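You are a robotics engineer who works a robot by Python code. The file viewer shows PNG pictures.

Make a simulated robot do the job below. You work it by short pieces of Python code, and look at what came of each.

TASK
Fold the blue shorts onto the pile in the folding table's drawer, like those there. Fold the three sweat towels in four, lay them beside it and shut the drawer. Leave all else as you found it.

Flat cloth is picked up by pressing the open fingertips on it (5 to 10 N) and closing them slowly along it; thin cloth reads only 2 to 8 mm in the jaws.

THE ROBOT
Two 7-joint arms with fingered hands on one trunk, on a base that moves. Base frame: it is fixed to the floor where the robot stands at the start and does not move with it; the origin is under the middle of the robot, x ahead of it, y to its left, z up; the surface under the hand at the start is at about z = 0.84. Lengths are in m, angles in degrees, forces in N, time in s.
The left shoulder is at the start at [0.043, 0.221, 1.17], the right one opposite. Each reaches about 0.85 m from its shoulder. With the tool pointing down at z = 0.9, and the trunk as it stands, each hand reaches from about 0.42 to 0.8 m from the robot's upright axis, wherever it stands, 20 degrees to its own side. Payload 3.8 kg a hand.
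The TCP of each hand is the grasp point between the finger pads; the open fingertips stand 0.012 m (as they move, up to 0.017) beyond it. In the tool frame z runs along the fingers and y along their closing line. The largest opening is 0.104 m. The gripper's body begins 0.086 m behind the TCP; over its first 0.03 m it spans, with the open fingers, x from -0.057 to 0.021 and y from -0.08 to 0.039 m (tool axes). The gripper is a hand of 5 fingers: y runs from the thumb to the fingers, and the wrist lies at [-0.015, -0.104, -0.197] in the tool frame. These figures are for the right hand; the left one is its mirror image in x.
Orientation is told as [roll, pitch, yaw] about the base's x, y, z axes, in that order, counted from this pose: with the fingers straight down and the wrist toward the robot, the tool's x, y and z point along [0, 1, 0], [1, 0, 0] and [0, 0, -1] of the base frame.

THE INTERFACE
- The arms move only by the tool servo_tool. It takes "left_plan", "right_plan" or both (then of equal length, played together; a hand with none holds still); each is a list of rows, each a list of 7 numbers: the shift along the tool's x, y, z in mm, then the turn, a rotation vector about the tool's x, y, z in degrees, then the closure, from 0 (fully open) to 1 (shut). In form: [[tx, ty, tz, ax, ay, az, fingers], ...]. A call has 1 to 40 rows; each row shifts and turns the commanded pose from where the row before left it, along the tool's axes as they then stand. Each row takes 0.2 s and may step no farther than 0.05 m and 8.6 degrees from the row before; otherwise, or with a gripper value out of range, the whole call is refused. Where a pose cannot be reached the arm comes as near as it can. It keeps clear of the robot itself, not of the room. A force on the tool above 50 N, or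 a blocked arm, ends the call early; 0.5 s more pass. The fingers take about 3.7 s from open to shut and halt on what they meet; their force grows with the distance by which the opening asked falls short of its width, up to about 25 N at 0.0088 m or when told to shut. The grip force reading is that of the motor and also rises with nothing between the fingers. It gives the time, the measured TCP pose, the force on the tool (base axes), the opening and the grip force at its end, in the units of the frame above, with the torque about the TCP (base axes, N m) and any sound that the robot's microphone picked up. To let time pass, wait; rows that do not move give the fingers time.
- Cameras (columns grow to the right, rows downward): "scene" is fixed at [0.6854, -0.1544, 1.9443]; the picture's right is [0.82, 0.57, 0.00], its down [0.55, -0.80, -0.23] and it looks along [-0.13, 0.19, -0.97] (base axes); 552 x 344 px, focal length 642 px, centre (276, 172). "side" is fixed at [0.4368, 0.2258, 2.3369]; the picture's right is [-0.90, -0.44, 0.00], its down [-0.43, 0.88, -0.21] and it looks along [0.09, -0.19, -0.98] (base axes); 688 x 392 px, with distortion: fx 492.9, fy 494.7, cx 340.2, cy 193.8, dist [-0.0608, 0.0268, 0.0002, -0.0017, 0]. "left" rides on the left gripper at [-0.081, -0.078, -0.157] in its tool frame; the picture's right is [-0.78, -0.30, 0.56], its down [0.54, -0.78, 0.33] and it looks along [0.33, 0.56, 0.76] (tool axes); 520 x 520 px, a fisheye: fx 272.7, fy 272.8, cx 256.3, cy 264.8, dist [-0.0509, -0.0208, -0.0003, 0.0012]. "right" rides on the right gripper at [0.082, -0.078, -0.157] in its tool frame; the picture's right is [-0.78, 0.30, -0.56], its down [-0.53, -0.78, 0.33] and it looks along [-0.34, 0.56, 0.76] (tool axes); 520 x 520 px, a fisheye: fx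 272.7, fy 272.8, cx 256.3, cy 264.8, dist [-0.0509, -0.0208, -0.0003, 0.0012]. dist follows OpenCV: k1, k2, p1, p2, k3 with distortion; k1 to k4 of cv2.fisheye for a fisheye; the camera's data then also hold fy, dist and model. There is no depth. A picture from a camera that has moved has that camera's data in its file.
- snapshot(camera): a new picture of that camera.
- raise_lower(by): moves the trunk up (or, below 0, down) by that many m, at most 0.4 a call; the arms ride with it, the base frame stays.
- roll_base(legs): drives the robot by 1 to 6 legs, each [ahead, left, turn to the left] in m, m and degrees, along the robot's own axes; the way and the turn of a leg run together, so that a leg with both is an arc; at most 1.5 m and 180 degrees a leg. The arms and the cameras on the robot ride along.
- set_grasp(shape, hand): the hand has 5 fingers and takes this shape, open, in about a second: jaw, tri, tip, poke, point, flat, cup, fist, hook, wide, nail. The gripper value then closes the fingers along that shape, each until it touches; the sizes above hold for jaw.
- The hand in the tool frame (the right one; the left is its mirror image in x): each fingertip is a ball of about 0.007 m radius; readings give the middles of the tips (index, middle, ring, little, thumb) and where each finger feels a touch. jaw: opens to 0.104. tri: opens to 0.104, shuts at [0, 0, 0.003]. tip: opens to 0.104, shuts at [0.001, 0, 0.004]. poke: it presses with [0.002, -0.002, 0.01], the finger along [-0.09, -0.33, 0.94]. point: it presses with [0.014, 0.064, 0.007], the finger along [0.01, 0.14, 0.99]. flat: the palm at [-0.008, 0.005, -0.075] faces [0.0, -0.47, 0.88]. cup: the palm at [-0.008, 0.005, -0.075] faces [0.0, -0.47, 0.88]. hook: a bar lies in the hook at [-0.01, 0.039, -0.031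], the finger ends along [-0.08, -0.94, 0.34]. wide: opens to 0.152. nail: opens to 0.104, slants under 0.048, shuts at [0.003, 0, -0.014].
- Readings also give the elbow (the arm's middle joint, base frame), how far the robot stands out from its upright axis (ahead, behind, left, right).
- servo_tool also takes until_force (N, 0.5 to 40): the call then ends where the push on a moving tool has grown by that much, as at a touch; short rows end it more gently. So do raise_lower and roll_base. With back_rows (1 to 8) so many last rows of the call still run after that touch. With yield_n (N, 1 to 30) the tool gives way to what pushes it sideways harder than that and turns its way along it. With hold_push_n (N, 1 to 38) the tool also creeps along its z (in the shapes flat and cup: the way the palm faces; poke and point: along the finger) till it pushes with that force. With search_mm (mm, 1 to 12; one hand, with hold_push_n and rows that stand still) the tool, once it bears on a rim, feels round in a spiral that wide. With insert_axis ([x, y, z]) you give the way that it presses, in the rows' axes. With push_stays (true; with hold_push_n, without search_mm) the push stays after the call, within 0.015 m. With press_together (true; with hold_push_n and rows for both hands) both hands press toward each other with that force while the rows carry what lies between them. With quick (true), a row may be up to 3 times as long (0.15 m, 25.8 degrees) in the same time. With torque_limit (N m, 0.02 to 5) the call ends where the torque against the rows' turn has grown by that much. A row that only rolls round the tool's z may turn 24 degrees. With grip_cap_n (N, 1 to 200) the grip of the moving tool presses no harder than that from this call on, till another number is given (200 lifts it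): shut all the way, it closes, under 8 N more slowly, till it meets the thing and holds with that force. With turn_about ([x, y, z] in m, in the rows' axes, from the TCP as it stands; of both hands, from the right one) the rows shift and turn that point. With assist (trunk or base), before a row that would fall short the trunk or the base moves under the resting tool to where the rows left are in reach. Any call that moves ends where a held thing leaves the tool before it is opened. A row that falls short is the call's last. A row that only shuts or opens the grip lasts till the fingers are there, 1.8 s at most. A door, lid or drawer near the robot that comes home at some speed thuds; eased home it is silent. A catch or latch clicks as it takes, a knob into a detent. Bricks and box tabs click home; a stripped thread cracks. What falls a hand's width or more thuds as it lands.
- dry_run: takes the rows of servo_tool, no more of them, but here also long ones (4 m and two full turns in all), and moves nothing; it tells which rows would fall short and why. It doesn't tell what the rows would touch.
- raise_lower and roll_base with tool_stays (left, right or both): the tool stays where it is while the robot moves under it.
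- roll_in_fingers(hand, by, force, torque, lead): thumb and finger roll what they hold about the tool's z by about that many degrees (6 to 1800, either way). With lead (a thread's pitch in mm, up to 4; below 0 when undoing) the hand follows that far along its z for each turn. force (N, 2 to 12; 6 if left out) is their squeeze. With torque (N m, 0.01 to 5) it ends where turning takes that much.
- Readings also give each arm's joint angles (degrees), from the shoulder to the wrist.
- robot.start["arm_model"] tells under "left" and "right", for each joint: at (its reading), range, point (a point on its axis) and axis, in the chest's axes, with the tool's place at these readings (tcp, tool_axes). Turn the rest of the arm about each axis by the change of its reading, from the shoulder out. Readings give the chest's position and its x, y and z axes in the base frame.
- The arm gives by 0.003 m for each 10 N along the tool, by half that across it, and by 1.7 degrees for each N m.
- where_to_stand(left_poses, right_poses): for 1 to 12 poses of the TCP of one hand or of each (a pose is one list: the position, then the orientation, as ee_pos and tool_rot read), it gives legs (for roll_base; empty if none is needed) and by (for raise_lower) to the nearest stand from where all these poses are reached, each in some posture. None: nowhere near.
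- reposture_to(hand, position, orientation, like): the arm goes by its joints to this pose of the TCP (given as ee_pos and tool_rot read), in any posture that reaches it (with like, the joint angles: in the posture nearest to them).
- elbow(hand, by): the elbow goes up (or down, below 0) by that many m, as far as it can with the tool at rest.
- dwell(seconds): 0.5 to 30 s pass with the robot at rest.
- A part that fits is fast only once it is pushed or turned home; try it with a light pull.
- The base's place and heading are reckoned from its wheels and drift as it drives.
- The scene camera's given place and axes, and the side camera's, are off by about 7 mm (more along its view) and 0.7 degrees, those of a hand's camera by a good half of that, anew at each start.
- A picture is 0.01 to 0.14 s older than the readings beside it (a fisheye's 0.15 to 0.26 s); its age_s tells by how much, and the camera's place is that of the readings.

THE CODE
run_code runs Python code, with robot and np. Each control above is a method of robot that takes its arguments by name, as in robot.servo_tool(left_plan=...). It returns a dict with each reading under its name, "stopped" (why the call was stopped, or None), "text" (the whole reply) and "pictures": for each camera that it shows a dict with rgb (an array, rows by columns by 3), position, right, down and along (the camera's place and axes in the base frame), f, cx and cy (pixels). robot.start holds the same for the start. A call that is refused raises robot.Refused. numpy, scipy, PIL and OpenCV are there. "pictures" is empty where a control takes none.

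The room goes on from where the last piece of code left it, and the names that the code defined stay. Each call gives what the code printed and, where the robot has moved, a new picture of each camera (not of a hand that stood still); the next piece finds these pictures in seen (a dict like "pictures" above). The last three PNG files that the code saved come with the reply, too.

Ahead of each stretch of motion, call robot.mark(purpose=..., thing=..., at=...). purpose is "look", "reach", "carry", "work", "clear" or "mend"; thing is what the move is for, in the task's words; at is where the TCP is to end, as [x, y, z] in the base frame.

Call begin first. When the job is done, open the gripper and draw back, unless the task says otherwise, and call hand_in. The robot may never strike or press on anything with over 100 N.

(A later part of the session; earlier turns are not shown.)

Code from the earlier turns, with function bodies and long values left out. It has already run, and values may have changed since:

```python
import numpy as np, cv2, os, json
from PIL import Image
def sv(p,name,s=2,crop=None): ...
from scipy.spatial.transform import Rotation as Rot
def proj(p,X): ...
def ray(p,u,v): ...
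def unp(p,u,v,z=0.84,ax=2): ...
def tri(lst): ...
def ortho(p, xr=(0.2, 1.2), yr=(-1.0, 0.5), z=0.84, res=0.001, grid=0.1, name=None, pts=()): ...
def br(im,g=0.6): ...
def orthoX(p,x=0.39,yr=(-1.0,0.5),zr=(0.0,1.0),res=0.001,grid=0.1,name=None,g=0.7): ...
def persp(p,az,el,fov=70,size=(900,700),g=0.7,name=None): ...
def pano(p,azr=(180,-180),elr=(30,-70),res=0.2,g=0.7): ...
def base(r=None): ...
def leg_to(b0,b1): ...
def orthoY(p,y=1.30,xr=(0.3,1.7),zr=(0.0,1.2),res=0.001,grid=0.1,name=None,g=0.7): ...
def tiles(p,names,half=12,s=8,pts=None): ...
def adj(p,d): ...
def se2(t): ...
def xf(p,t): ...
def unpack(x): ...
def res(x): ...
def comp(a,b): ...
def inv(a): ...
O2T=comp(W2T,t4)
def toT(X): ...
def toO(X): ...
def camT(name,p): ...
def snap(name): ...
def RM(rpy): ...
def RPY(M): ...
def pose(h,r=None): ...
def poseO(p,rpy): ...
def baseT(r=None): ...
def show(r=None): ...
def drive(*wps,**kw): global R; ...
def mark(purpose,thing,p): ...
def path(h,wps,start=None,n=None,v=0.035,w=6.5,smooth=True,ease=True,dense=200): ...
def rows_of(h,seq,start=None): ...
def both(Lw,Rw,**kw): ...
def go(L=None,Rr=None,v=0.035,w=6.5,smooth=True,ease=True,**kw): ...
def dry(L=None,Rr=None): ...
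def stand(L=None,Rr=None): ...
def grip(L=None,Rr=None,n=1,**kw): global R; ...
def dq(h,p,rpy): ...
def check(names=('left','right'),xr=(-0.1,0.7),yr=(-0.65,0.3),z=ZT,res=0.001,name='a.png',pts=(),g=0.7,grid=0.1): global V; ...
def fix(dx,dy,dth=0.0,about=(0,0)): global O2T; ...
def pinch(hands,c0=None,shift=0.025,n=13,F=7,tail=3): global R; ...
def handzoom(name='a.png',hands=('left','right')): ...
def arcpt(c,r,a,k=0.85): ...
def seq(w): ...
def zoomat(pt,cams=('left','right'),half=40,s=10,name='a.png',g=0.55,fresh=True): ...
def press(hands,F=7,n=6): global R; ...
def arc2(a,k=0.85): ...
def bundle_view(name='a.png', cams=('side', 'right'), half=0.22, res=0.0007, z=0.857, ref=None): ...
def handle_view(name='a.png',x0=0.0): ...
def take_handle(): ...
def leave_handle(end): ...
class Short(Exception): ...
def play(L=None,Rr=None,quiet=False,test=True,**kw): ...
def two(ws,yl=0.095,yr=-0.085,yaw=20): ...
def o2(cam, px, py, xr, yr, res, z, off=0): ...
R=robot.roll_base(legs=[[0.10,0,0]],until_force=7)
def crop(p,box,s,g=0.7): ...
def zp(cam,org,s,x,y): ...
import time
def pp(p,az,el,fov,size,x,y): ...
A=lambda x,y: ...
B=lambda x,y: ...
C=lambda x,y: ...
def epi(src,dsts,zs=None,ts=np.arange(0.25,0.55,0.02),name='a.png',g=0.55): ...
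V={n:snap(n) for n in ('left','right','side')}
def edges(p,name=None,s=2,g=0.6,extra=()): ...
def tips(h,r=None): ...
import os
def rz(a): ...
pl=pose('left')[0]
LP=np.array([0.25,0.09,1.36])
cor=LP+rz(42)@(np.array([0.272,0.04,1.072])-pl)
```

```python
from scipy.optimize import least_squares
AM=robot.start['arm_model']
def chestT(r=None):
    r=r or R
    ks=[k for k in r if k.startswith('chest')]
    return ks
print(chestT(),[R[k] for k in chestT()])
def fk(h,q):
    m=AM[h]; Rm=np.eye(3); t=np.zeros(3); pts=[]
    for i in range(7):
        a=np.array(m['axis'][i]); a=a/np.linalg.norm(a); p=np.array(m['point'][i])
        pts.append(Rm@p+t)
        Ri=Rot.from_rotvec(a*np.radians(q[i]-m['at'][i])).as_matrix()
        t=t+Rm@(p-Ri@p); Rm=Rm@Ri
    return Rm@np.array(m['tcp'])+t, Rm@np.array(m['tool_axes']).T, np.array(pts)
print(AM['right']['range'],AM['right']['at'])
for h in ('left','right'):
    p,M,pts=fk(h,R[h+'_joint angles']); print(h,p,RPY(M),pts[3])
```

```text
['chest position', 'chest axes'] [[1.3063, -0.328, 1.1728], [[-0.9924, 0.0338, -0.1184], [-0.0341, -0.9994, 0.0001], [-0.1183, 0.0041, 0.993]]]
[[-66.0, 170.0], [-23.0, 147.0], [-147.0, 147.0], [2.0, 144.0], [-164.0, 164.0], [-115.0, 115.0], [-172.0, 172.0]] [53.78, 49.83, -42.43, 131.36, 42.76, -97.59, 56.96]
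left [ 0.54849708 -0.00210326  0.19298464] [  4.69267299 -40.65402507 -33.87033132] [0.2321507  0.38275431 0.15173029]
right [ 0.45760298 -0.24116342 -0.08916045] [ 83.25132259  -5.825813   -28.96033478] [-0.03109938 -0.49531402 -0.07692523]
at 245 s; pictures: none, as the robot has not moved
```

```python
def chest(r=None):
    r=r or R; return toT(r['chest position']), se2(O2T)[0]@np.array(r['chest axes']).T
def fkT(h,q,ch=None):
    c,C=ch or chest(); p,M,pts=fk(h,q); return c+C@p, C@M, c+pts@C.T
for h in ('left','right'):
    p,M,pts=fkT(h,R[h+'_joint angles']); print(h,p.round(3),RPY(M).round(1),pts[3].round(3),pose(h)[0].round(3))
LIM=np.array(AM['left']['range'])
def ik(h,p,rpy,q0,ez=None,ch=None,wq=0.0005):
    Mt=RM(rpy) if np.ndim(rpy)==1 else rpy; q0=np.clip(np.array(q0,float),LIM[:,0]+0.1,LIM[:,1]-0.1); ch=ch or chest()
    def f(q):
        a,M,pts=fkT(h,q,ch); e=[(a-p)*100,Rot.from_matrix(Mt.T@M).as_rotvec()*20,(q-q0)*wq]
        if ez is not None: e.append([(pts[3][2]-ez)*10])
        return np.concatenate(e)
    s=least_squares(f,q0,bounds=(LIM[:,0],LIM[:,1]),max_nfev=60); a,M,pts=fkT(h,s.x,ch)
    return s.x,np.linalg.norm(a-p),np.degrees(Rot.from_matrix(Mt.T@M).magnitude()),pts[3]
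def postures(h,p,rpy,ezs=(0.93,1.0,1.08,1.16),seeds=([54,30,-42,100,60,-60,40],[54,30,-42,100,-60,40,150],[90,60,-90,100,150,-30,-20],[30,10,-10,100,100,-10,20])):
    for ez in ezs:
        seen_=[]
        for s in seeds:
            q,e,a,el=ik(h,np.array(p,float),rpy,s,ez)
            if e<0.003 and a<1 and not any(np.abs(q-x).max()<8 for x in seen_):
                seen_.append(q); print('  ez',ez,q.round().astype(int).tolist(),'el',el.round(2).tolist(),'margin',int(np.minimum(q-LIM[:,0],LIM[:,1]-q).min()))
for p,r in [((0.278,0.06,1.15),(115,0,-48)),((0.278,0.06,1.15),(90,0,-48)),((0.15,-0.16,1.03),(80,0,-28)),((0.28,-0.05,1.25),(45,-20,0)),((0.15,-0.05,0.88),(20,-35,0))]:
    print(p,r); postures('right',p,r)
```

```text
left [0.27  0.081 1.299] [  0.1 -34.9 -30.3] [-0.053  0.462  1.296] [0.271 0.081 1.3  ]
right [ 0.15 -0.16  1.03] [ 80.    0.1 -28.1] [-0.331 -0.42   1.1  ] [ 0.15  -0.161  1.03 ]
(0.278, 0.06, 1.15) (115, 0, -48)
  ez 0.93 [11, -23, -16, 113, -43, -12, 122] el [-0.21, -0.02, 0.91] margin 0
  ez 0.93 [29, 14, -39, 113, -59, -44, 172] el [-0.12, -0.19, 0.91] margin 0
  ez 0.93 [35, 20, -45, 113, 123, 50, -2] el [-0.1, -0.22, 0.93] margin 30
  ez 0.93 [11, -23, -16, 113, 137, 12, -58] el [-0.21, -0.02, 0.91] margin 0
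  ez 1.0 [11, -23, -16, 113, -43, -12, 122] el [-0.21, -0.02, 0.91] margin 0
  ez 1.0 [30, 15, -40, 114, -58, -45, 172] el [-0.12, -0.2, 0.91] margin 0
  ez 1.0 [54, 32, -65, 113, 130, 66, 11] el [-0.05, -0.27, 1.0] margin 30
  ez 1.0 [11, -23, -16, 113, 137, 12, -58] el [-0.21, -0.02, 0.91] margin 0
  ez 1.08 [11, -23, -16, 113, -43, -12, 122] el [-0.21, -0.02, 0.91] margin 0
  ez 1.08 [31, 16, -41, 114, -57, -46, 172] el [-0.11, -0.21, 0.92] margin 0
  ez 1.08 [76, 36, -88, 113, 140, 77, 23] el [-0.02, -0.29, 1.08] margin 24
  ez 1.08 [11, -23, -16, 113, 137, 12, -58] el [-0.21, -0.02, 0.91] margin 0
  ez 1.16 [11, -23, -16, 113, -43, -12, 123] el [-0.21, -0.02, 0.91] margin 0
  ez 1.16 [97, 34, -110, 113, 150, 87, 36] el [0.01, -0.28, 1.16] margin 13
  ez 1.16 [11, -23, -16, 113, 137, 12, -58] el [-0.21, -0.02, 0.91] margin 0
(0.278, 0.06, 1.15) (90, 0, -48)
  ez 0.93 [36, 15, -36, 122, -23, -63, 131] el [-0.09, -0.2, 0.93] margin 21
  ez 0.93 [36, 15, -36, 122, 157, 63, -49] el [-0.09, -0.2, 0.93] margin 7
  ez 0.93 [17, -23, -18, 122, 155, 47, -92] el [-0.18, -0.02, 0.91] margin 0
  ez 1.0 [53, 31, -53, 122, -17, -70, 152] el [-0.05, -0.27, 1.0] margin 20
  ez 1.0 [53, 31, -53, 122, 163, 70, -29] el [-0.05, -0.27, 1.0] margin 1
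  ez 1.0 [18, -23, -18, 122, 155, 47, -92] el [-0.18, -0.02, 0.91] margin 0
  ez 1.08 [73, 40, -73, 122, -11, -75, 169] el [-0.03, -0.31, 1.08] margin 3
  ez 1.08 [62, 36, -62, 122, 164, 73, -20] el [-0.04, -0.29, 1.03] margin 0
  ez 1.08 [18, -23, -18, 122, 155, 47, -92] el [-0.18, -0.02, 0.91] margin 0
  ez 1.16 [79, 41, -78, 122, -9, -75, 172] el [-0.02, -0.31, 1.1] margin 0
  ez 1.16 [18, -23, -18, 122, 155, 47, -92] el [-0.18, -0.02, 0.91] margin 0
(0.15, -0.16, 1.03) (80, 0, -28)
  ez 0.93 [-20, 28, 26, 136, 71, -38, 55] el [-0.34, -0.29, 0.93] margin 7
  ez 1.0 [-31, 46, 28, 136, 71, -21, 67] el [-0.35, -0.37, 1.0] margin 7
  ez 1.0 [127, 115, -141, 136, 164, 5, -15] el [-0.33, -0.42, 1.1] margin 0
  ez 1.08 [-48, 62, 36, 136, 34, -6, 114] el [-0.34, -0.41, 1.08] margin 7
  ez 1.08 [125, 114, -139, 136, 164, 5, -14] el [-0.33, -0.42, 1.1] margin 0
  ez 1.16 [-58, 67, 44, 137, -20, -5, 172] el [-0.33, -0.42, 1.11] margin 0
  ez 1.16 [94, 106, -113, 137, 115, 13, 43] el [-0.31, -0.43, 1.16] margin 7
(0.28, -0.05, 1.25) (45, -20, 0)
  ez 0.93 [63, 7, 5, 104, 42, -95, 31] el [0.0, -0.18, 1.03] margin 20
  ez 1.0 [64, 7, 5, 104, 42, -95, 31] el [0.0, -0.18, 1.03] margin 20
  ez 1.08 [68, 39, -19, 104, 66, -72, 48] el [-0.03, -0.32, 1.08] margin 40
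  ez 1.16 [88, 58, -51, 104, 82, -52, 54] el [-0.08, -0.38, 1.16] margin 40
(0.15, -0.05, 0.88) (20, -35, 0)
  ez 0.93 [-15, 34, -14, 135, -8, -32, 51] el [-0.32, -0.3, 0.93] margin 9
  ez 0.93 [-12, 43, -19, 135, 164, 34, -115] el [-0.3, -0.34, 0.95] margin 0
  ez 1.0 [0, 58, -33, 135, -27, -40, 90] el [-0.25, -0.39, 1.0] margin 9
  ez 1.0 [0, 58, -33, 135, 153, 40, -90] el [-0.25, -0.39, 1.0] margin 9
  ez 1.08 [48, 72, -83, 135, -33, -50, 116] el [-0.17, -0.41, 1.08] margin 9
  ez 1.08 [48, 72, -84, 135, 147, 50, -64] el [-0.17, -0.41, 1.08] margin 9
  ez 1.16 [102, 62, -141, 135, -34, -62, 136] el [-0.1, -0.39, 1.16] margin 6
  ez 1.16 [102, 62, -141, 135, 146, 62, -44] el [-0.1, -0.39, 1.16] margin 6
at 245 s; pictures: none, as the robot has not moved
```

```python
def best(h,p,rpy,ezmin=0.95,verbose=False):
    out=[]
    for ez in (0.95,1.02,1.1,1.2):
        for s in ([60,30,-40,100,60,-60,50],[50,30,-50,110,-10,-60,130]):
            q,e,a,el=ik(h,np.array(p,float),rpy,s,ez)
            if e<0.003 and a<1 and q[5]<0 and el[2]>ezmin-0.02: out.append((int(np.minimum(q-LIM[:,0],LIM[:,1]-q).min()),q.round().astype(int).tolist(),el.round(2).tolist()))
    return max(out) if out else None
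t0=time.time()
for p in [(0.28,0.0,1.15),(0.33,-0.05,1.2)]:
  for roll in (75,90,110):
    for yaw in (-45,-20,10,35):
        print(p,roll,yaw,best('right',p,(roll,0,yaw)))
print(time.time()-t0)
```

```text
(0.28, 0.0, 1.15) 75 -45 (17, [73, 51, -62, 126, 13, -69, 149], [-0.06, -0.35, 1.1])
(0.28, 0.0, 1.15) 75 -20 (25, [67, 60, -53, 118, 44, -35, 118], [-0.1, -0.38, 1.1])
(0.28, 0.0, 1.15) 75 10 (51, [53, 36, -21, 93, 95, -58, 44], [-0.06, -0.3, 1.02])
(0.28, 0.0, 1.15) 75 35 (34, [77, 33, -46, 60, 130, -76, 13], [-0.01, -0.28, 1.1])
(0.28, 0.0, 1.15) 90 -45 (17, [50, 45, -47, 127, -9, -60, 154], [-0.09, -0.33, 1.02])
(0.28, 0.0, 1.15) 90 -20 (25, [42, 50, -33, 118, 32, -26, 120], [-0.12, -0.36, 1.02])
(0.28, 0.0, 1.15) 90 10 (46, [50, 41, -29, 92, 117, -43, 36], [-0.08, -0.32, 1.02])
(0.28, 0.0, 1.15) 90 35 (20, [61, 7, 5, 60, 92, -95, 25], [-0.0, -0.18, 1.02])
(0.28, 0.0, 1.15) 110 -45 (0, [34, 34, -39, 121, -40, -46, 172], [-0.12, -0.29, 0.95])
(0.28, 0.0, 1.15) 110 -20 (29, [28, 35, -24, 114, 13, -10, 132], [-0.14, -0.3, 0.95])
(0.28, 0.0, 1.15) 110 10 (46, [37, 24, -13, 91, 117, -45, 33], [-0.09, -0.26, 0.95])
(0.28, 0.0, 1.15) 110 35 (27, [54, 5, 5, 61, 106, -87, 31], [-0.02, -0.17, 0.99])
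(0.33, -0.05, 1.2) 75 -45 (28, [72, 51, -49, 116, 24, -63, 134], [-0.06, -0.35, 1.1])
(0.33, -0.05, 1.2) 75 -20 (39, [109, 63, -94, 104, 69, -20, 109], [-0.1, -0.39, 1.2])
(0.33, -0.05, 1.2) 75 10 (49, [74, 42, -38, 73, 114, -59, 33], [-0.03, -0.32, 1.1])
(0.33, -0.05, 1.2) 75 35 (9, [100, 17, -52, 11, 131, -96, -1], [0.03, -0.2, 1.2])
(0.33, -0.05, 1.2) 90 -45 (26, [50, 42, -33, 118, 5, -53, 138], [-0.08, -0.32, 1.02])
(0.33, -0.05, 1.2) 90 -20 (38, [67, 59, -51, 106, 54, -18, 114], [-0.1, -0.38, 1.1])
(0.33, -0.05, 1.2) 90 10 (44, [58, 22, -5, 75, 96, -69, 38], [-0.02, -0.25, 1.02])
(0.33, -0.05, 1.2) 90 35 (16, [87, 12, 2, 22, 92, -99, 12], [0.03, -0.2, 1.15])
(0.33, -0.05, 1.2) 110 -45 (18, [36, 28, -24, 114, -23, -35, 154], [-0.1, -0.27, 0.95])
(0.33, -0.05, 1.2) 110 -20 (40, [36, 26, -11, 104, 65, -21, 77], [-0.1, -0.27, 0.95])
(0.33, -0.05, 1.2) 110 10 (31, [50, 8, 9, 76, 96, -67, 39], [-0.03, -0.19, 0.98])
(0.33, -0.05, 1.2) 110 35 (25, [77, 16, -17, 29, 128, -90, 21], [0.02, -0.21, 1.1])
23.32721972465515
at 245 s; pictures: none, as the robot has not moved
```

```python
LP=np.array([0.25,0.05,1.37]); LR=(0,-35,30)
cor=LP+rz(60.3)@(np.array([0.272,0.04,1.072])-pl); print(cor)
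print(dq('left',LP,LR),best('left',LP,LR,1.1))
rr=(100,0,-5); pre=cor+[0,-0.04,-0.03]
qr,e,a,el=ik('right',pre,rr,[40,30,-20,95,105,-42,45],0.97); print(qr.round(),e,a,el)
q0=np.array(R['right_joint angles'])
for t in np.linspace(0,1,7):
    p,M,pts=fkT('right',q0+(qr-q0)*t); print(p.round(3),RPY(M).round(),pts[3].round(2),pts[5].round(2))
```

```text
[0.2857297  0.03055597 1.1425    ]
every row is in reach (0, [123, -7, -65, 63, 23, -115, 66], [-0.01, 0.24, 1.3])
[ 33.  39. -22. 102. 108. -23.  40.] 1.9077865523483574e-07 0.00010382065906363225 [-0.12447652 -0.31751063  0.96997589]
[ 0.15 -0.16  1.03] [ 80.   0. -28.] [-0.33 -0.42  1.1 ] [-0.04 -0.28  1.05]
[ 0.187 -0.168  1.029] [ 68.  -6. -25.] [-0.28 -0.44  1.15] [ 0.01 -0.29  1.08]
[ 0.223 -0.129  1.037] [ 61.  -9. -19.] [-0.22 -0.44  1.16] [ 0.06 -0.26  1.1 ]
[ 0.247 -0.062  1.05 ] [ 62.  -9. -11.] [-0.16 -0.42  1.14] [ 0.1  -0.22  1.11]
[0.257 0.002 1.071] [69. -6. -5.] [-0.12 -0.39  1.1 ] [ 0.13 -0.18  1.12]
[0.267 0.028 1.1  ] [82. -3. -3.] [-0.1  -0.36  1.04] [ 0.15 -0.16  1.1 ]
[ 0.286 -0.009  1.113] [100.   0.  -5.] [-0.12 -0.32  0.97] [ 0.16 -0.19  1.06]
at 245 s; pictures: scene, side
```

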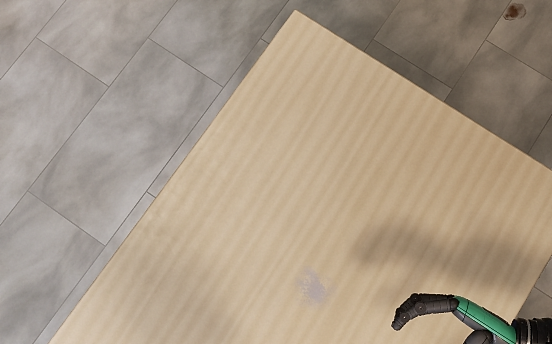

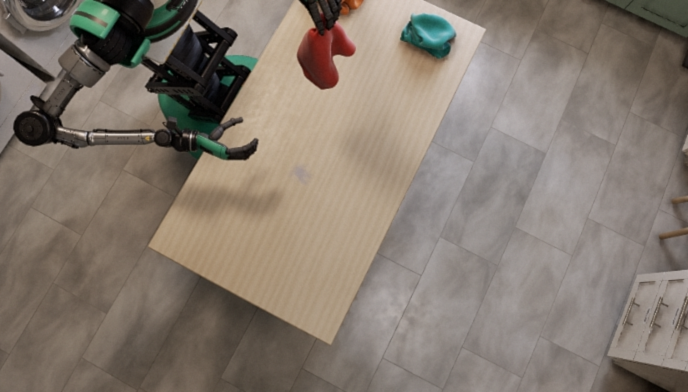

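```python
LP=np.array([0.25,0.06,1.37]); LR=(0,-48,26)
print(best('left',LP,LR,1.1))
def repos(h,p,rpy,like):
    global R
    P=poseO(p,rpy); R=robot.reposture_to(hand=h,position=P[:3],orientation=P[3:],like=[float(x) for x in like]); return R
mark('work','red sweat towel',LP)
go(L=[(LP,LR,1)],quiet=True)
pre=np.array([0.29,-0.02,1.11]); 
mark('reach','red sweat towel',pre)
qr,e,a,el=ik('right',pre,rr,[40,30,-20,95,105,-42,45],0.98)
repos('right',pre,rr,qr); show()
time.sleep(1)
V={n:snap(n) for n in ('left','right','side')}
persp(V['right'],60,-5,fov=75,size=(900,900),name='a.png',g=0.6)
zoomat((0.28,0.04,1.2),cams=(V['left'],),half=120,s=4,name='b.png',g=0.55)
```

```text
(2, [99, -12, -45, 80, -21, -112, 44], [0.02, 0.22, 1.2])
L [0.2506, 0.0594, 1.3705] [0.2, -48.1, 26.1] F [0.1, -0.2, -0.5] w 0.0042 g 25.1 q [144, 3, -98, 80, 52, -101, 87] el [-0.06, 0.29, 1.38]
R [0.29, -0.0206, 1.1103] [99.9, -0.2, -5.1] F [-5.2, 3.3, 1.1] w 0.0604 g 0.1 q [101, 60, -113, 101, 75, 28, 109] el [-0.08, -0.38, 1.17]
t 250.2 base [-0.299, 0.074, 0.75] chest [-0.297, 0.075, 1.174] trunk [-0.246, 0.211] STOP None
at 251 s; pictures: scene, right, left, side, a.png, b.png
```

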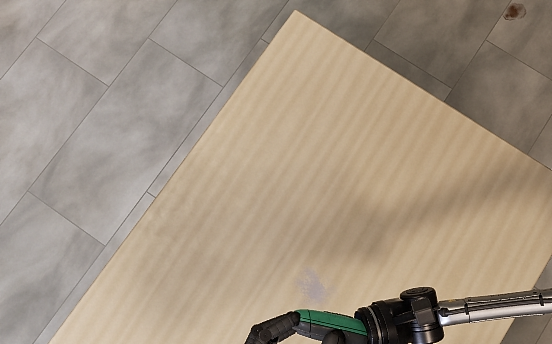

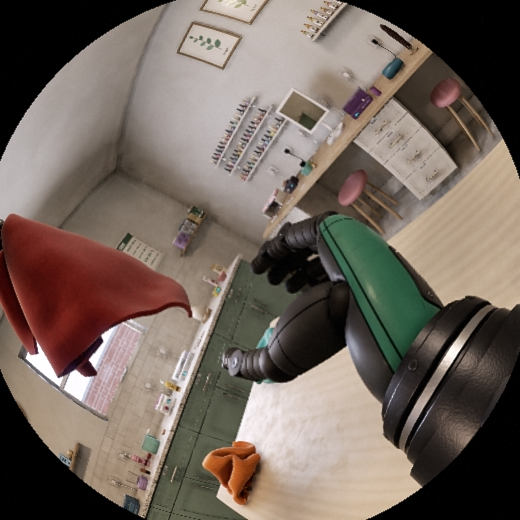

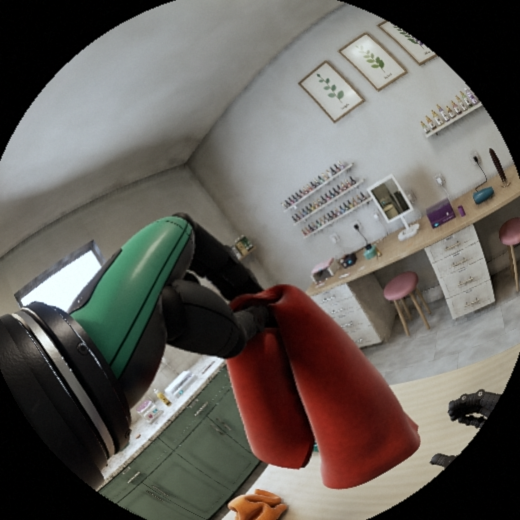

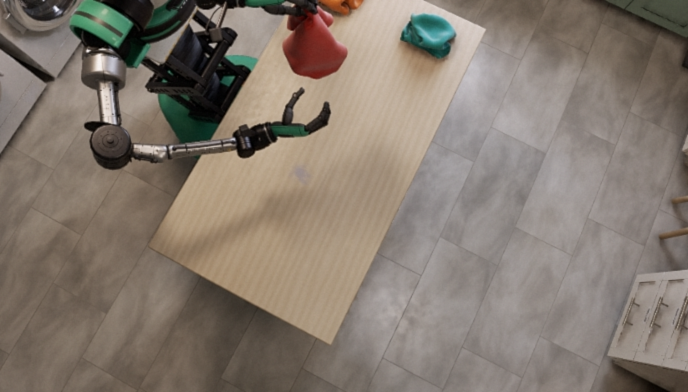

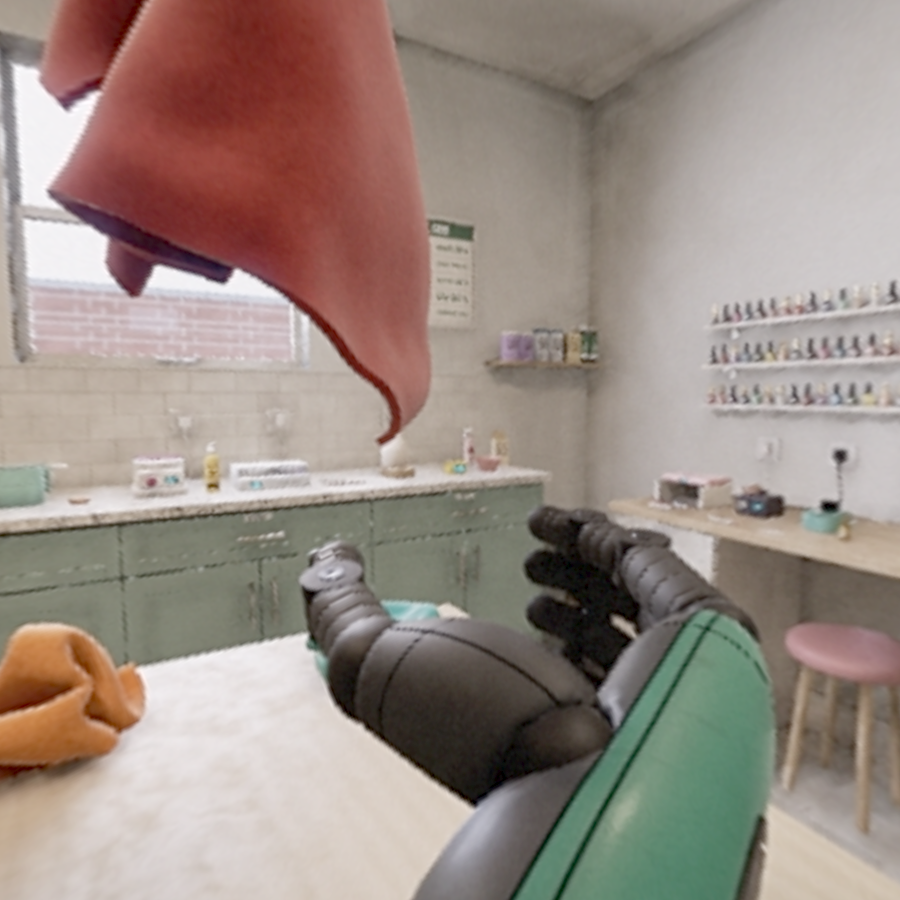

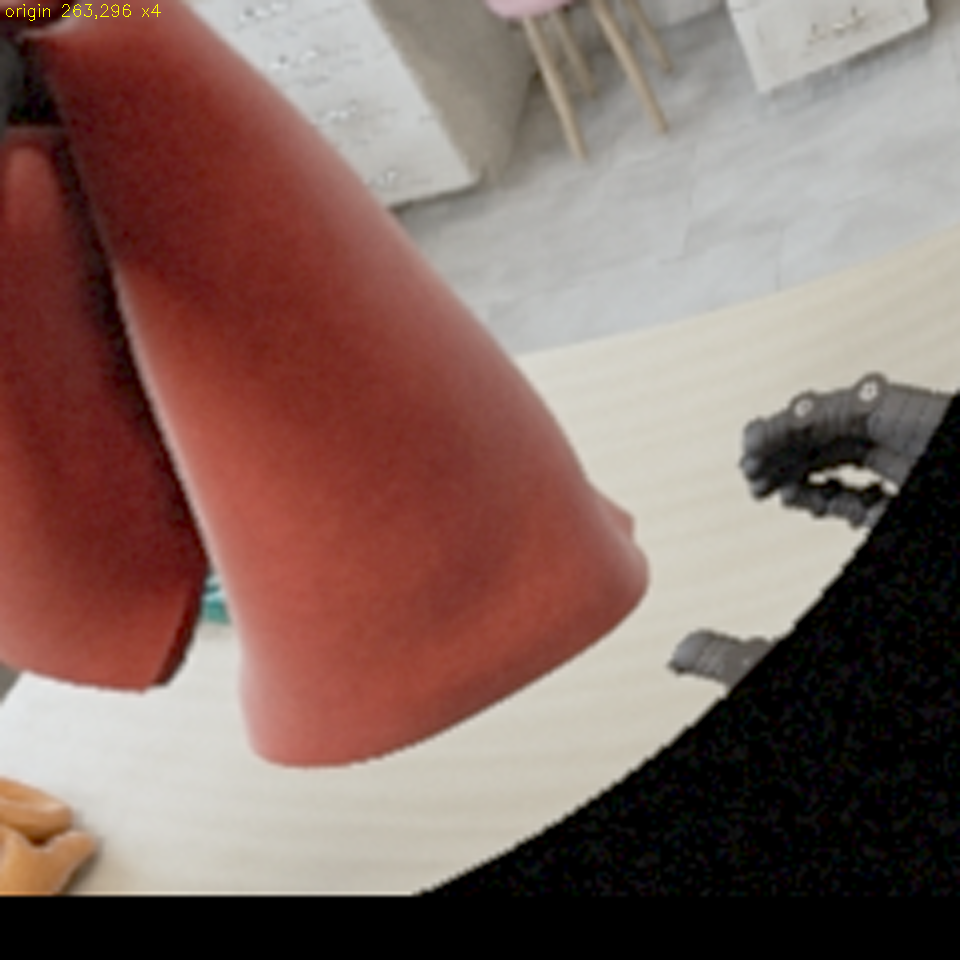

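```python
A=lambda x,y:pp(V['right'],60,-5,75,(900,900),x,y)
B=lambda x,y:zp(V['left'],(263,296),4,x,y)
print(V['right']['position'])
for a in [(392,400),(380,380),(345,352)]: print(a,tri([A(*a),B(633,520)]))
print(epi(A(383,441),[(V['left'],(263,296),120,4),(V['side'],(270,10),50,9)],ts=np.arange(0.17,0.31,0.01)))
```

```text
[ 0.19703655 -0.18199892  1.16316374]
(392, 400) (array([0.28225564, 0.00502484, 1.16287733]), [0.6362040559798057, 0.4441194758289771])
(380, 380) (array([0.27749022, 0.00260008, 1.16988344]), [1.5940411349685835, 1.1187872058250856])
(345, 352) (array([ 2.67719289e-01, -4.40249309e-04,  1.18000517e+00]), [6.79231471342624, 4.797624132903871])
{np.float64(0.17): [0.265, -0.026, 1.151], np.float64(0.18): [0.269, -0.017, 1.15], np.float64(0.19): [0.273, -0.008, 1.15], np.float64(0.2): [0.276, 0.001, 1.149], np.float64(0.21): [0.28, 0.01, 1.148], np.float64(0.22): [0.284, 0.019, 1.147], np.float64(0.23): [0.288, 0.028, 1.147], np.float64(0.24): [0.292, 0.038, 1.146], np.float64(0.25): [0.296, 0.047, 1.145], np.float64(0.26): [0.3, 0.056, 1.145], np.float64(0.27): [0.304, 0.065, 1.144], np.float64(0.28): [0.308, 0.074, 1.143], np.float64(0.29): [0.312, 0.083, 1.142], np.float64(0.3): [0.316, 0.092, 1.142]}
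at 251 s; pictures: a.png
```

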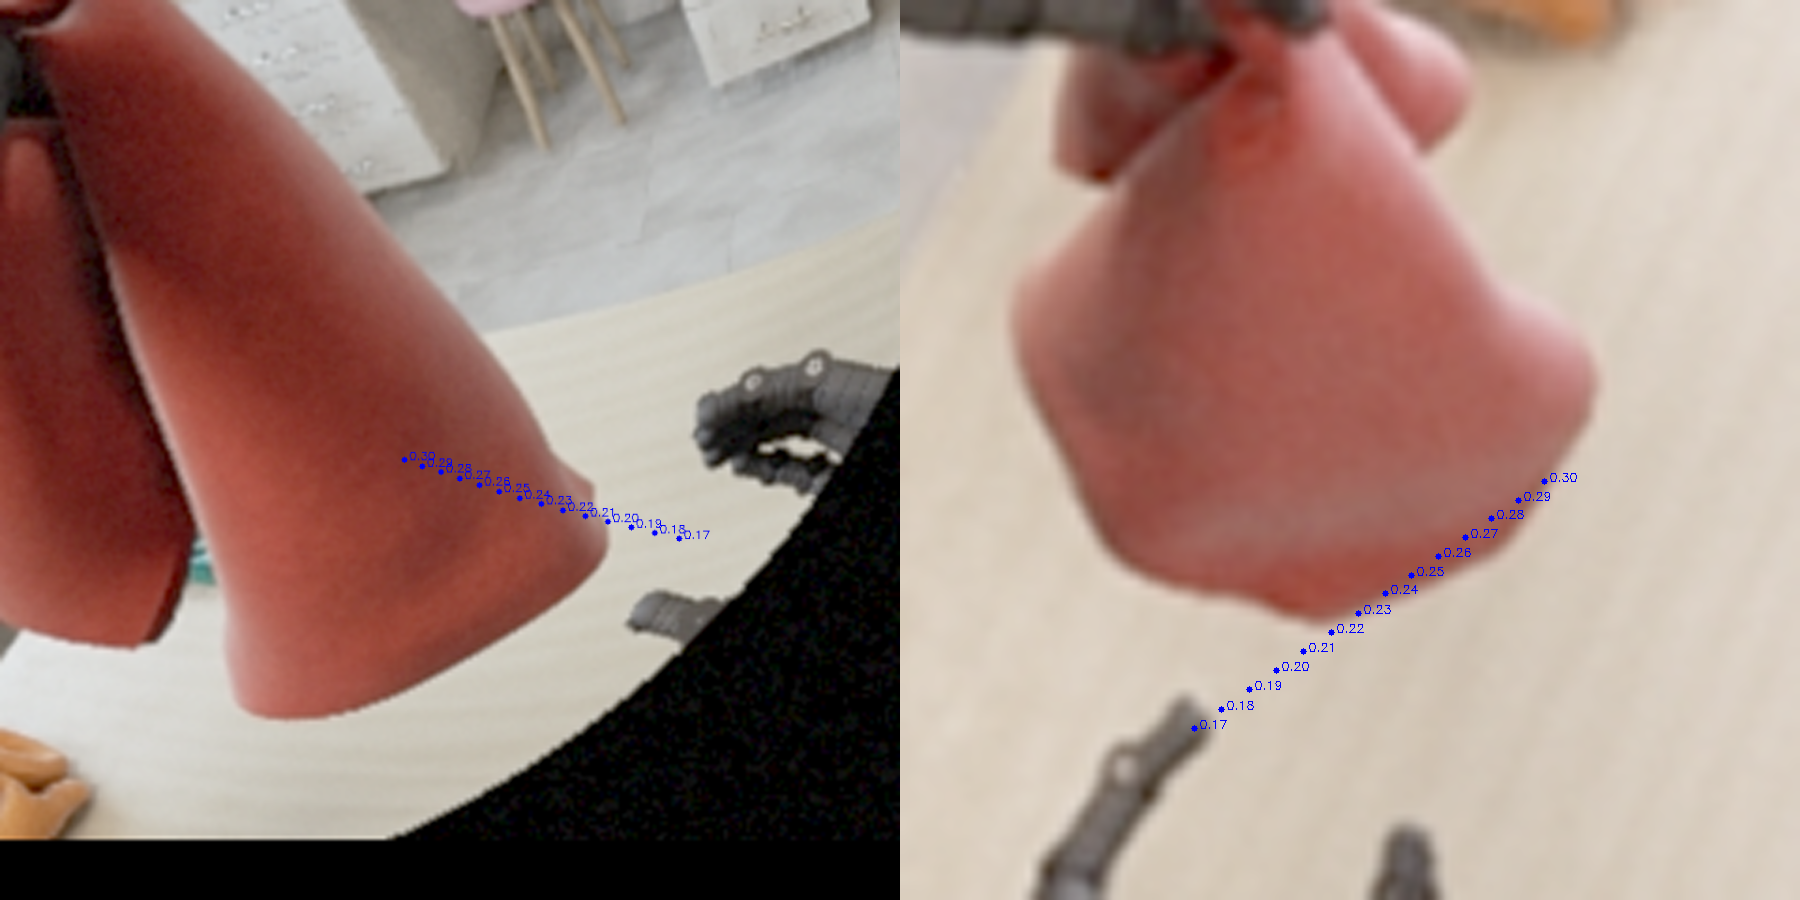

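```python
g=np.array([0.297,0.036,1.167]); rr=(100,0,-10)
mark('reach','red sweat towel',g)
s=path('right',[((0.295,0.02,1.135),rr,0.42),(g,rr,0.5)],v=0.02)
s+=seq([(g,rr,c) for c in np.linspace(0.57,1,7)]+[(g,rr,1)]*3)
play(None,s)
print(R['right_fingertips'])
V={n:snap(n) for n in ('left','right','side')}
zoomat(g,cams=(V['left'],V['right']),half=75,s=6,name='a.png',g=0.5)
```

```text
L [0.2509, 0.0596, 1.3703] [0.2, -48.1, 26.1] F [0.1, -0.2, -0.4] w 0.0042 g 24.8 q [144, 3, -98, 80, 51, -101, 87] el [-0.06, 0.29, 1.38]
R [0.2968, 0.0358, 1.1667] [100.1, 0.3, -9.9] F [-5.6, 3.2, 0.7] w 0.0068 g 25.0 q [100, 56, -102, 107, 115, 20, 70] el [-0.06, -0.37, 1.17]
t 256.9 base [-0.299, 0.074, 0.75] chest [-0.297, 0.075, 1.174] trunk [-0.246, 0.211] STOP None
  >> left_mean force: [-0.06, 0.23, -0.49] | right_mean force: [5.21, -3.53, 0.78] | right joints allow a turn about the tool's z of: [170.0, -360.0]
[[0.0036, 0.0117, 0.0034], [-0.0108, 0.009, 0.0026], [-0.0286, 0.0051, 0.0001], [-0.0422, 0.008, -0.0124], [-0.001, -0.002, -0.0005]]
at 257 s; pictures: scene, right, side, a.png
```

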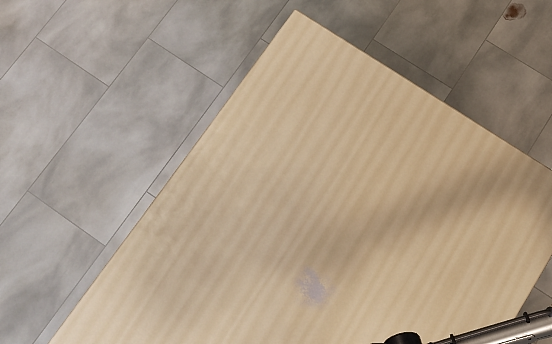

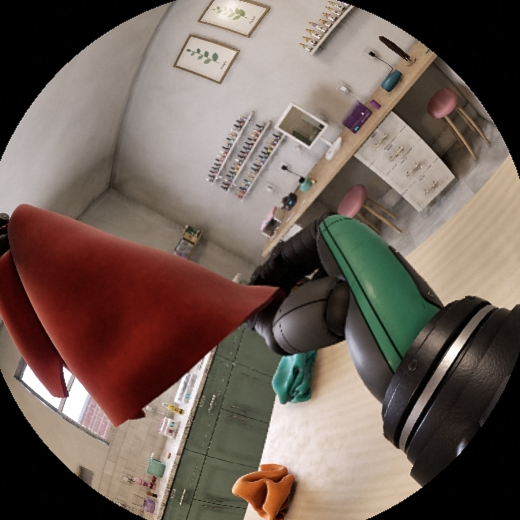

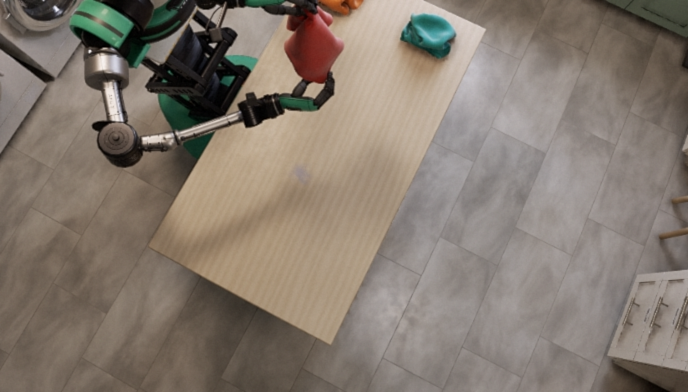

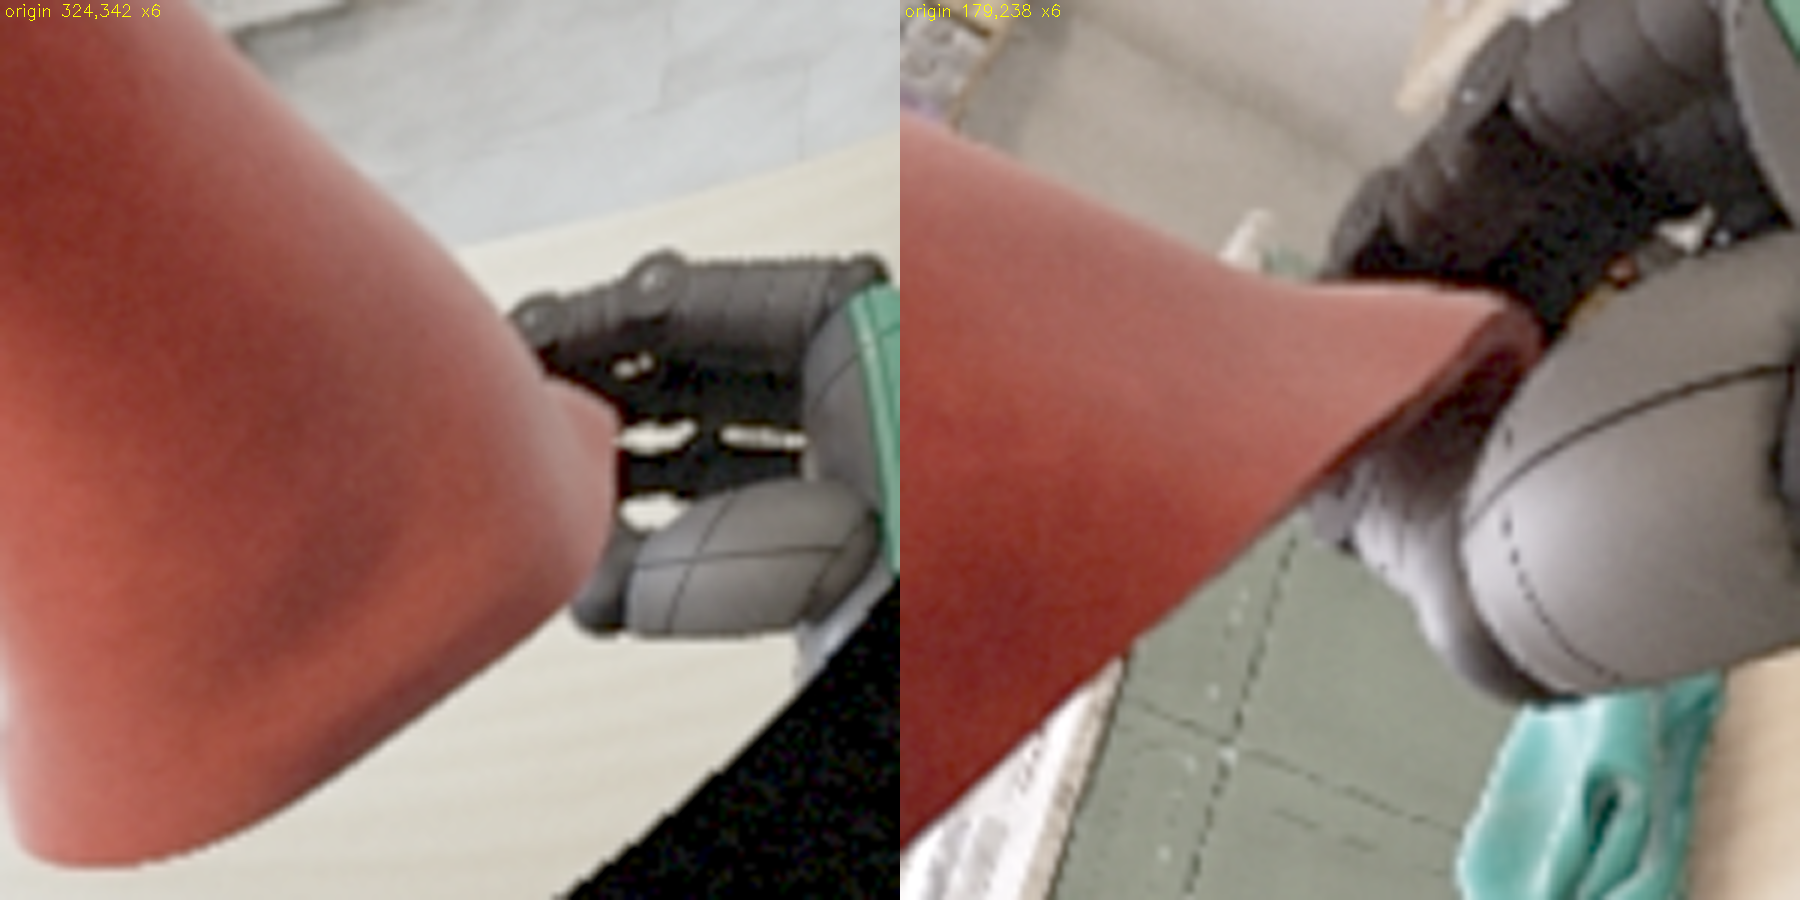

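```python
def keypts(h,p,M):
    s=1 if h=='right' else -1
    K=np.array([[0.082*s,-0.078,-0.157],[0.04*s,-0.1,-0.19],[-0.015*s,-0.104,-0.197],[0,-0.04,-0.12],[0,0.03,-0.07],[0,0,0]])
    return p+K@M.T
def gap(a,b):
    d=[np.linalg.norm(keypts('left',x[0],x[1])[:,None]-keypts('right',y[0],y[1])[None],axis=2).min() for x,y in zip(a,b)]
    return np.round(d,2).tolist(),np.round([np.linalg.norm(x[0]-y[0]) for x,y in zip(a,b)],2).tolist()
Lw=[((0.26,0.15,1.33),(-30,-30,15),1),((0.26,0.17,1.25),(-55,-15,10),1),((0.26,0.15,1.20),(-65,-10,8),0.75),((0.24,0.19,1.16),(-78,-3,8),0.45),((0.22,0.24,1.10),(-85,0,8),0.4)]
Rw=[((0.29,0.0,1.21),(80,-5,-8),1),((0.285,-0.01,1.28),(55,-15,-5),1),((0.28,0.01,1.32),(45,-22,-3),1),((0.28,0.02,1.34),(40,-25,0),1),((0.28,0.02,1.35),(38,-25,0),1)]
a,b=both(Lw,Rw); print(len(a),gap(a,b),[round(x[2],2) for x in a])
print(robot.dry_run(left_plan=rows_of('left',a),right_plan=rows_of('right',b))['text'][:500])
```

```text
22 ([0.21, 0.21, 0.2, 0.2, 0.2, 0.2, 0.19, 0.19, 0.19, 0.18, 0.18, 0.18, 0.18, 0.18, 0.18, 0.18, 0.2, 0.22, 0.25, 0.28, 0.31, 0.34], [0.21, 0.21, 0.2, 0.2, 0.2, 0.2, 0.19, 0.19, 0.19, 0.18, 0.18, 0.18, 0.18, 0.18, 0.18, 0.18, 0.2, 0.22, 0.25, 0.28, 0.31, 0.34]) [1.0, 1.0, 1.0, 1.0, 1.0, 1.0, 1.0, 1.0, 1.0, 1.0, 1.0, 1.0, 1.0, 0.95, 0.85, 0.75, 0.65, 0.54, 0.45, 0.43, 0.41, 0.4]
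every row is in reach
left fingertips at the last pose, as now bent (base frame): [[0.769, -0.464, 1.1], [0.772, -0.465, 1.087], [0.78, -0.469, 1.072], [0.779, -0.483, 1.058], [0.785, -0.467, 1.098]]
right fingertips at the last pose, as now bent (base frame): [[0.722, -0.251, 1.355], [0.721, -0.239, 1.346], [0.721, -0.224, 1.337], [0.72, -0.205, 1.338], [0.734, -0.246, 1.349]]
at 258 s; pictures: scene, side
```

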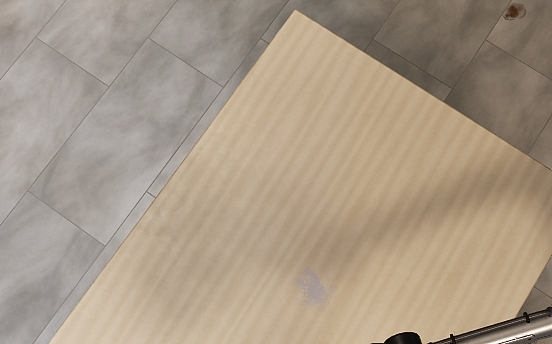

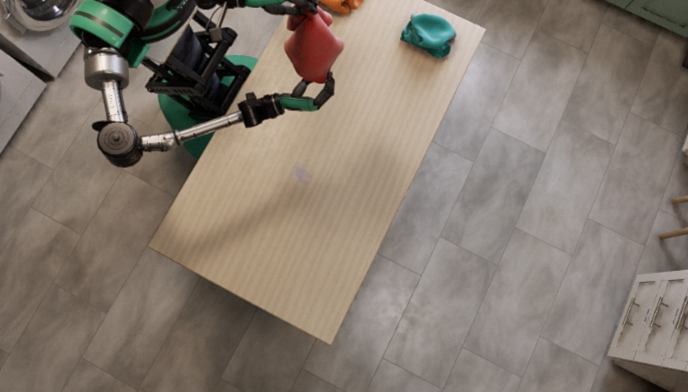

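```python
cl=np.r_[np.ones(11),np.linspace(0.93,0.4,10),0.4]
a=[(p,M,float(c)) for (p,M,_),c in zip(a,cl)]
mark('work','red sweat towel',b[-1][0])
play(a,b)
time.sleep(1.5)
V={n:snap(n) for n in ('left','right','side')}
persp(V['left'],-60,-8,fov=80,size=(900,1100),name='a.png',g=0.6)
zoomat((0.28,0.02,1.15),cams=(V['right'],),half=130,s=4,name='b.png',g=0.55)
```

```text
L [0.2192, 0.2396, 1.0993] [-85.0, 0.2, 7.9] F [0.2, 0.0, -0.3] w 0.0616 g 0.1 q [44, 79, -45, 117, 159, -11, 7] el [-0.2, 0.58, 1.12]
R [0.2795, 0.0206, 1.3498] [38.2, -25.0, -0.1] F [-1.6, 0.6, -0.6] w 0.0027 g 24.6 q [151, 44, -114, 94, 101, -35, 64] el [-0.11, -0.33, 1.35]
t 262.7 base [-0.299, 0.074, 0.75] chest [-0.297, 0.075, 1.173] trunk [-0.246, 0.211] STOP None
  >> left joints allow a turn about the tool's z of: [190.0, 0.0] | right joints allow a turn about the tool's z of: [110.0, -110.0]
at 265 s; pictures: scene, right, left, side, a.png, b.png
```

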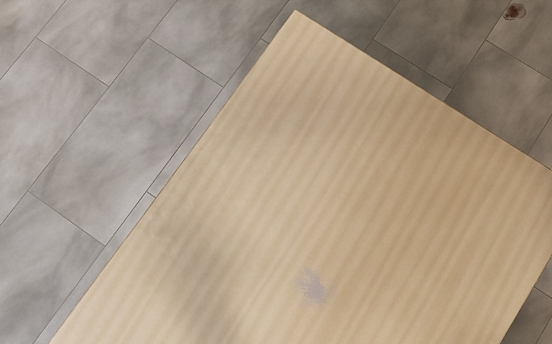

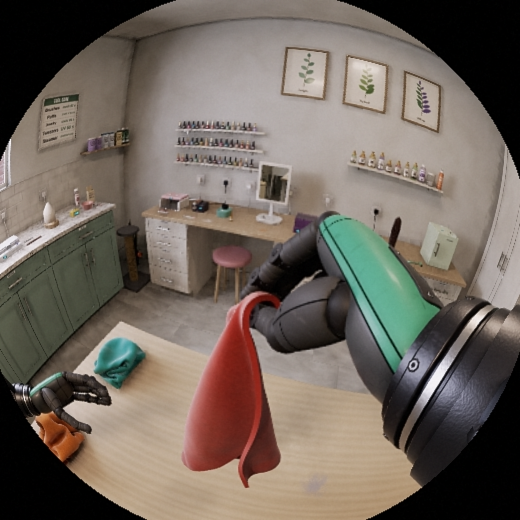

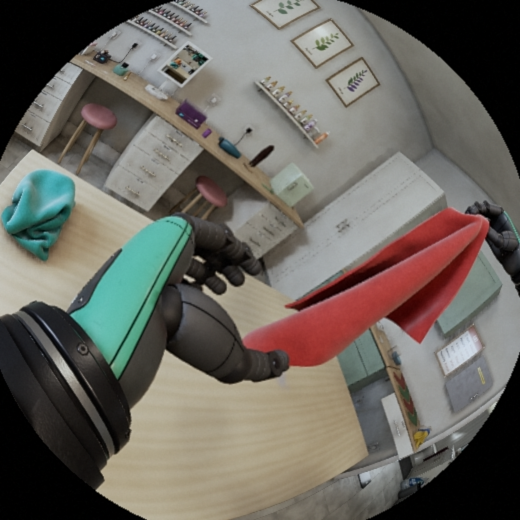

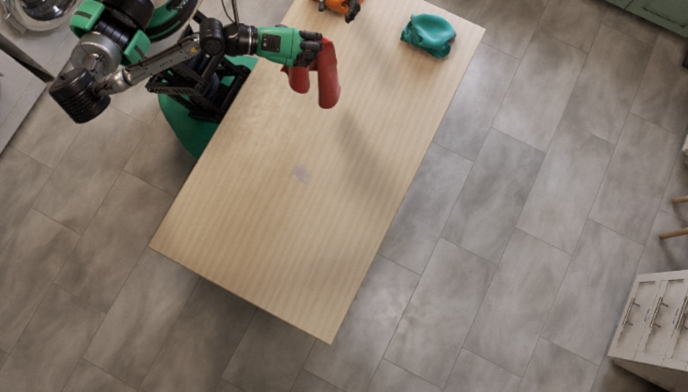

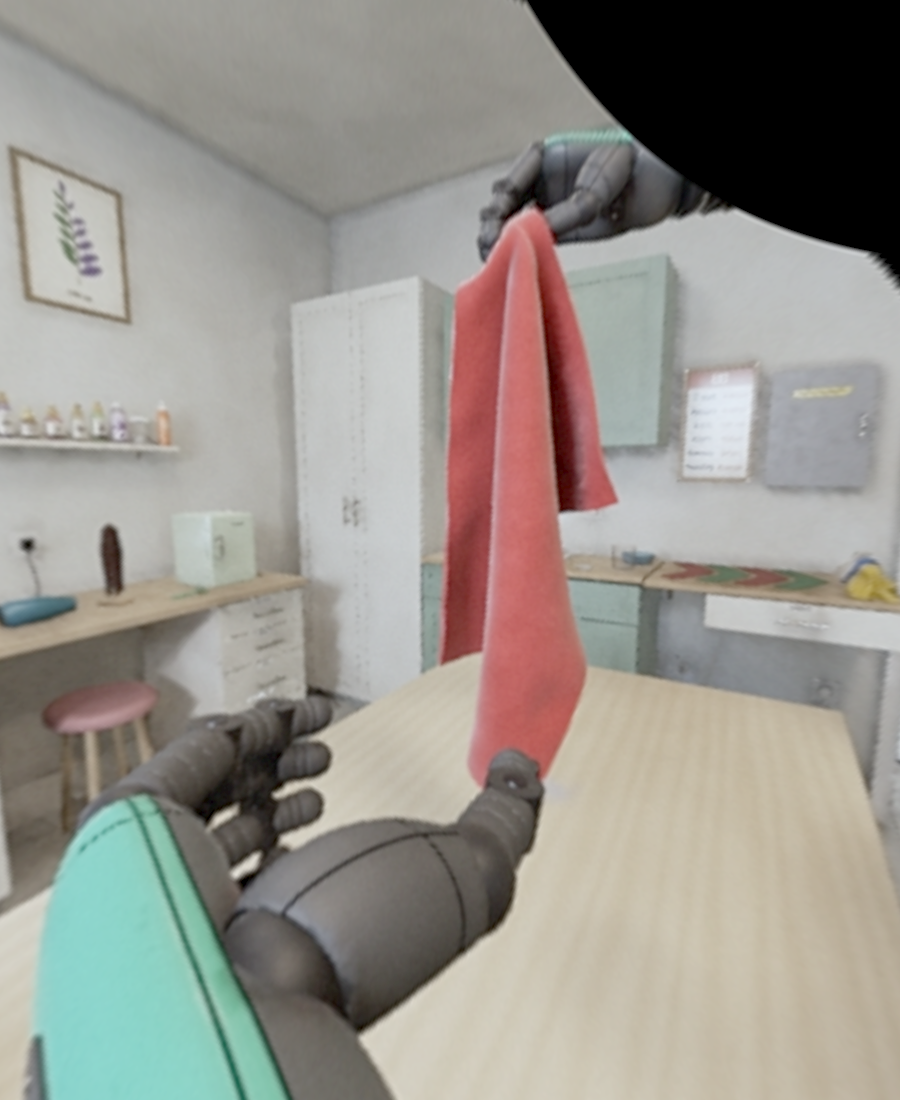

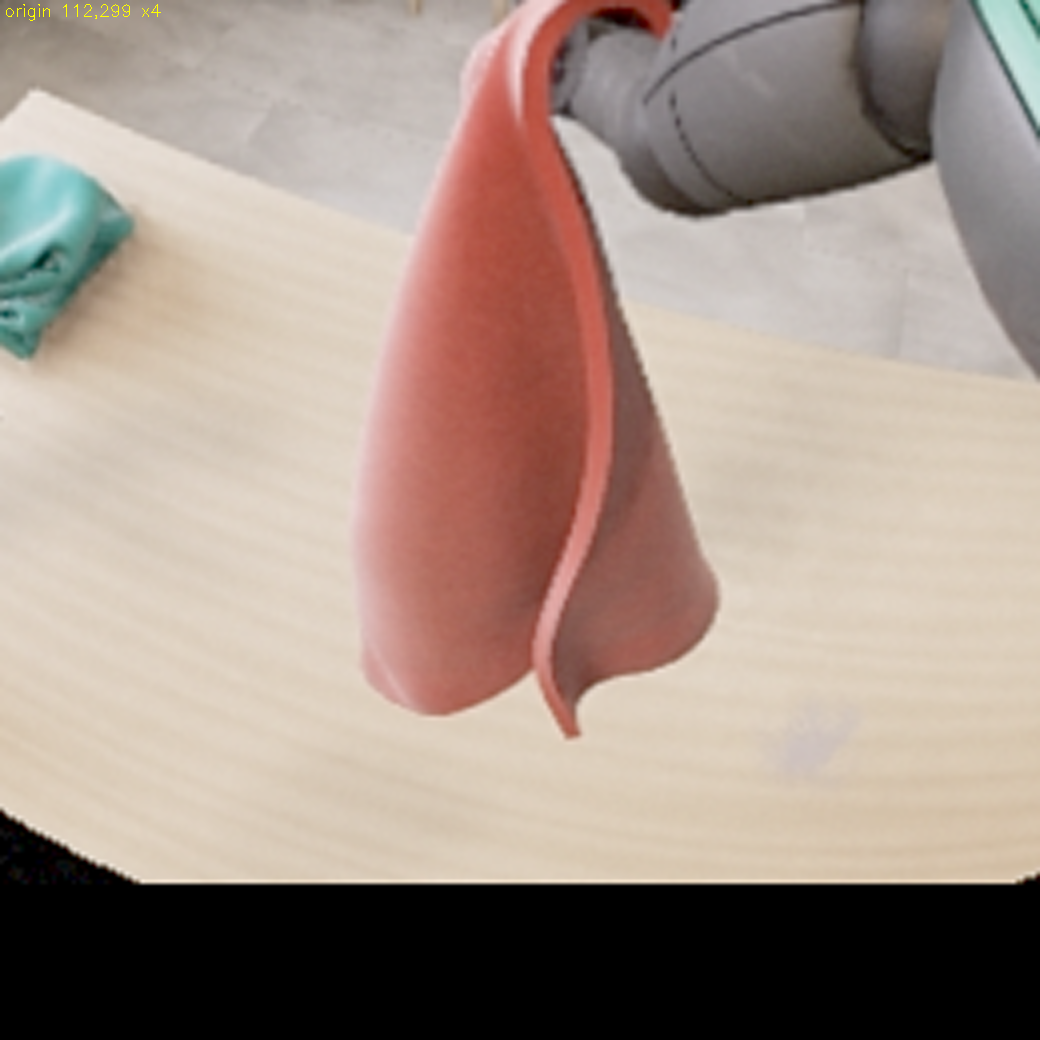

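```python
A=lambda x,y:pp(V['left'],-60,-8,80,(900,1100),x,y)
B=lambda x,y:zp(V['right'],(112,299),4,x,y)
print('near',tri([A(617,503),B(573,737)]))
print('top',tri([A(457,290),B(465,80)]))
print('lobe',tri([A(586,668),B(430,712)]))
zoomat((0.28,0.02,1.2),cams=(V['side'],),half=50,s=9,name='c.png',g=0.6)
persp(V['left'],-63,17,fov=28,size=(900,900),name='a.png',g=0.6)
zoomat((0.28,0.02,1.34),cams=(V['right'],),half=50,s=9,name='b.png',g=0.55)
```

```text
near (array([ 0.20683274, -0.01723604,  1.17520833]), [2.6601798663584164, 2.9810779719280913])
top (array([0.30405728, 0.0502818 , 1.31588187]), [0.810940723164008, 1.2861147516440332])
lobe (array([0.21789524, 0.03075783, 1.06746132]), [1.5102066810817325, 1.2021907096578826])
at 265 s; pictures: c.png, a.png, b.png
```

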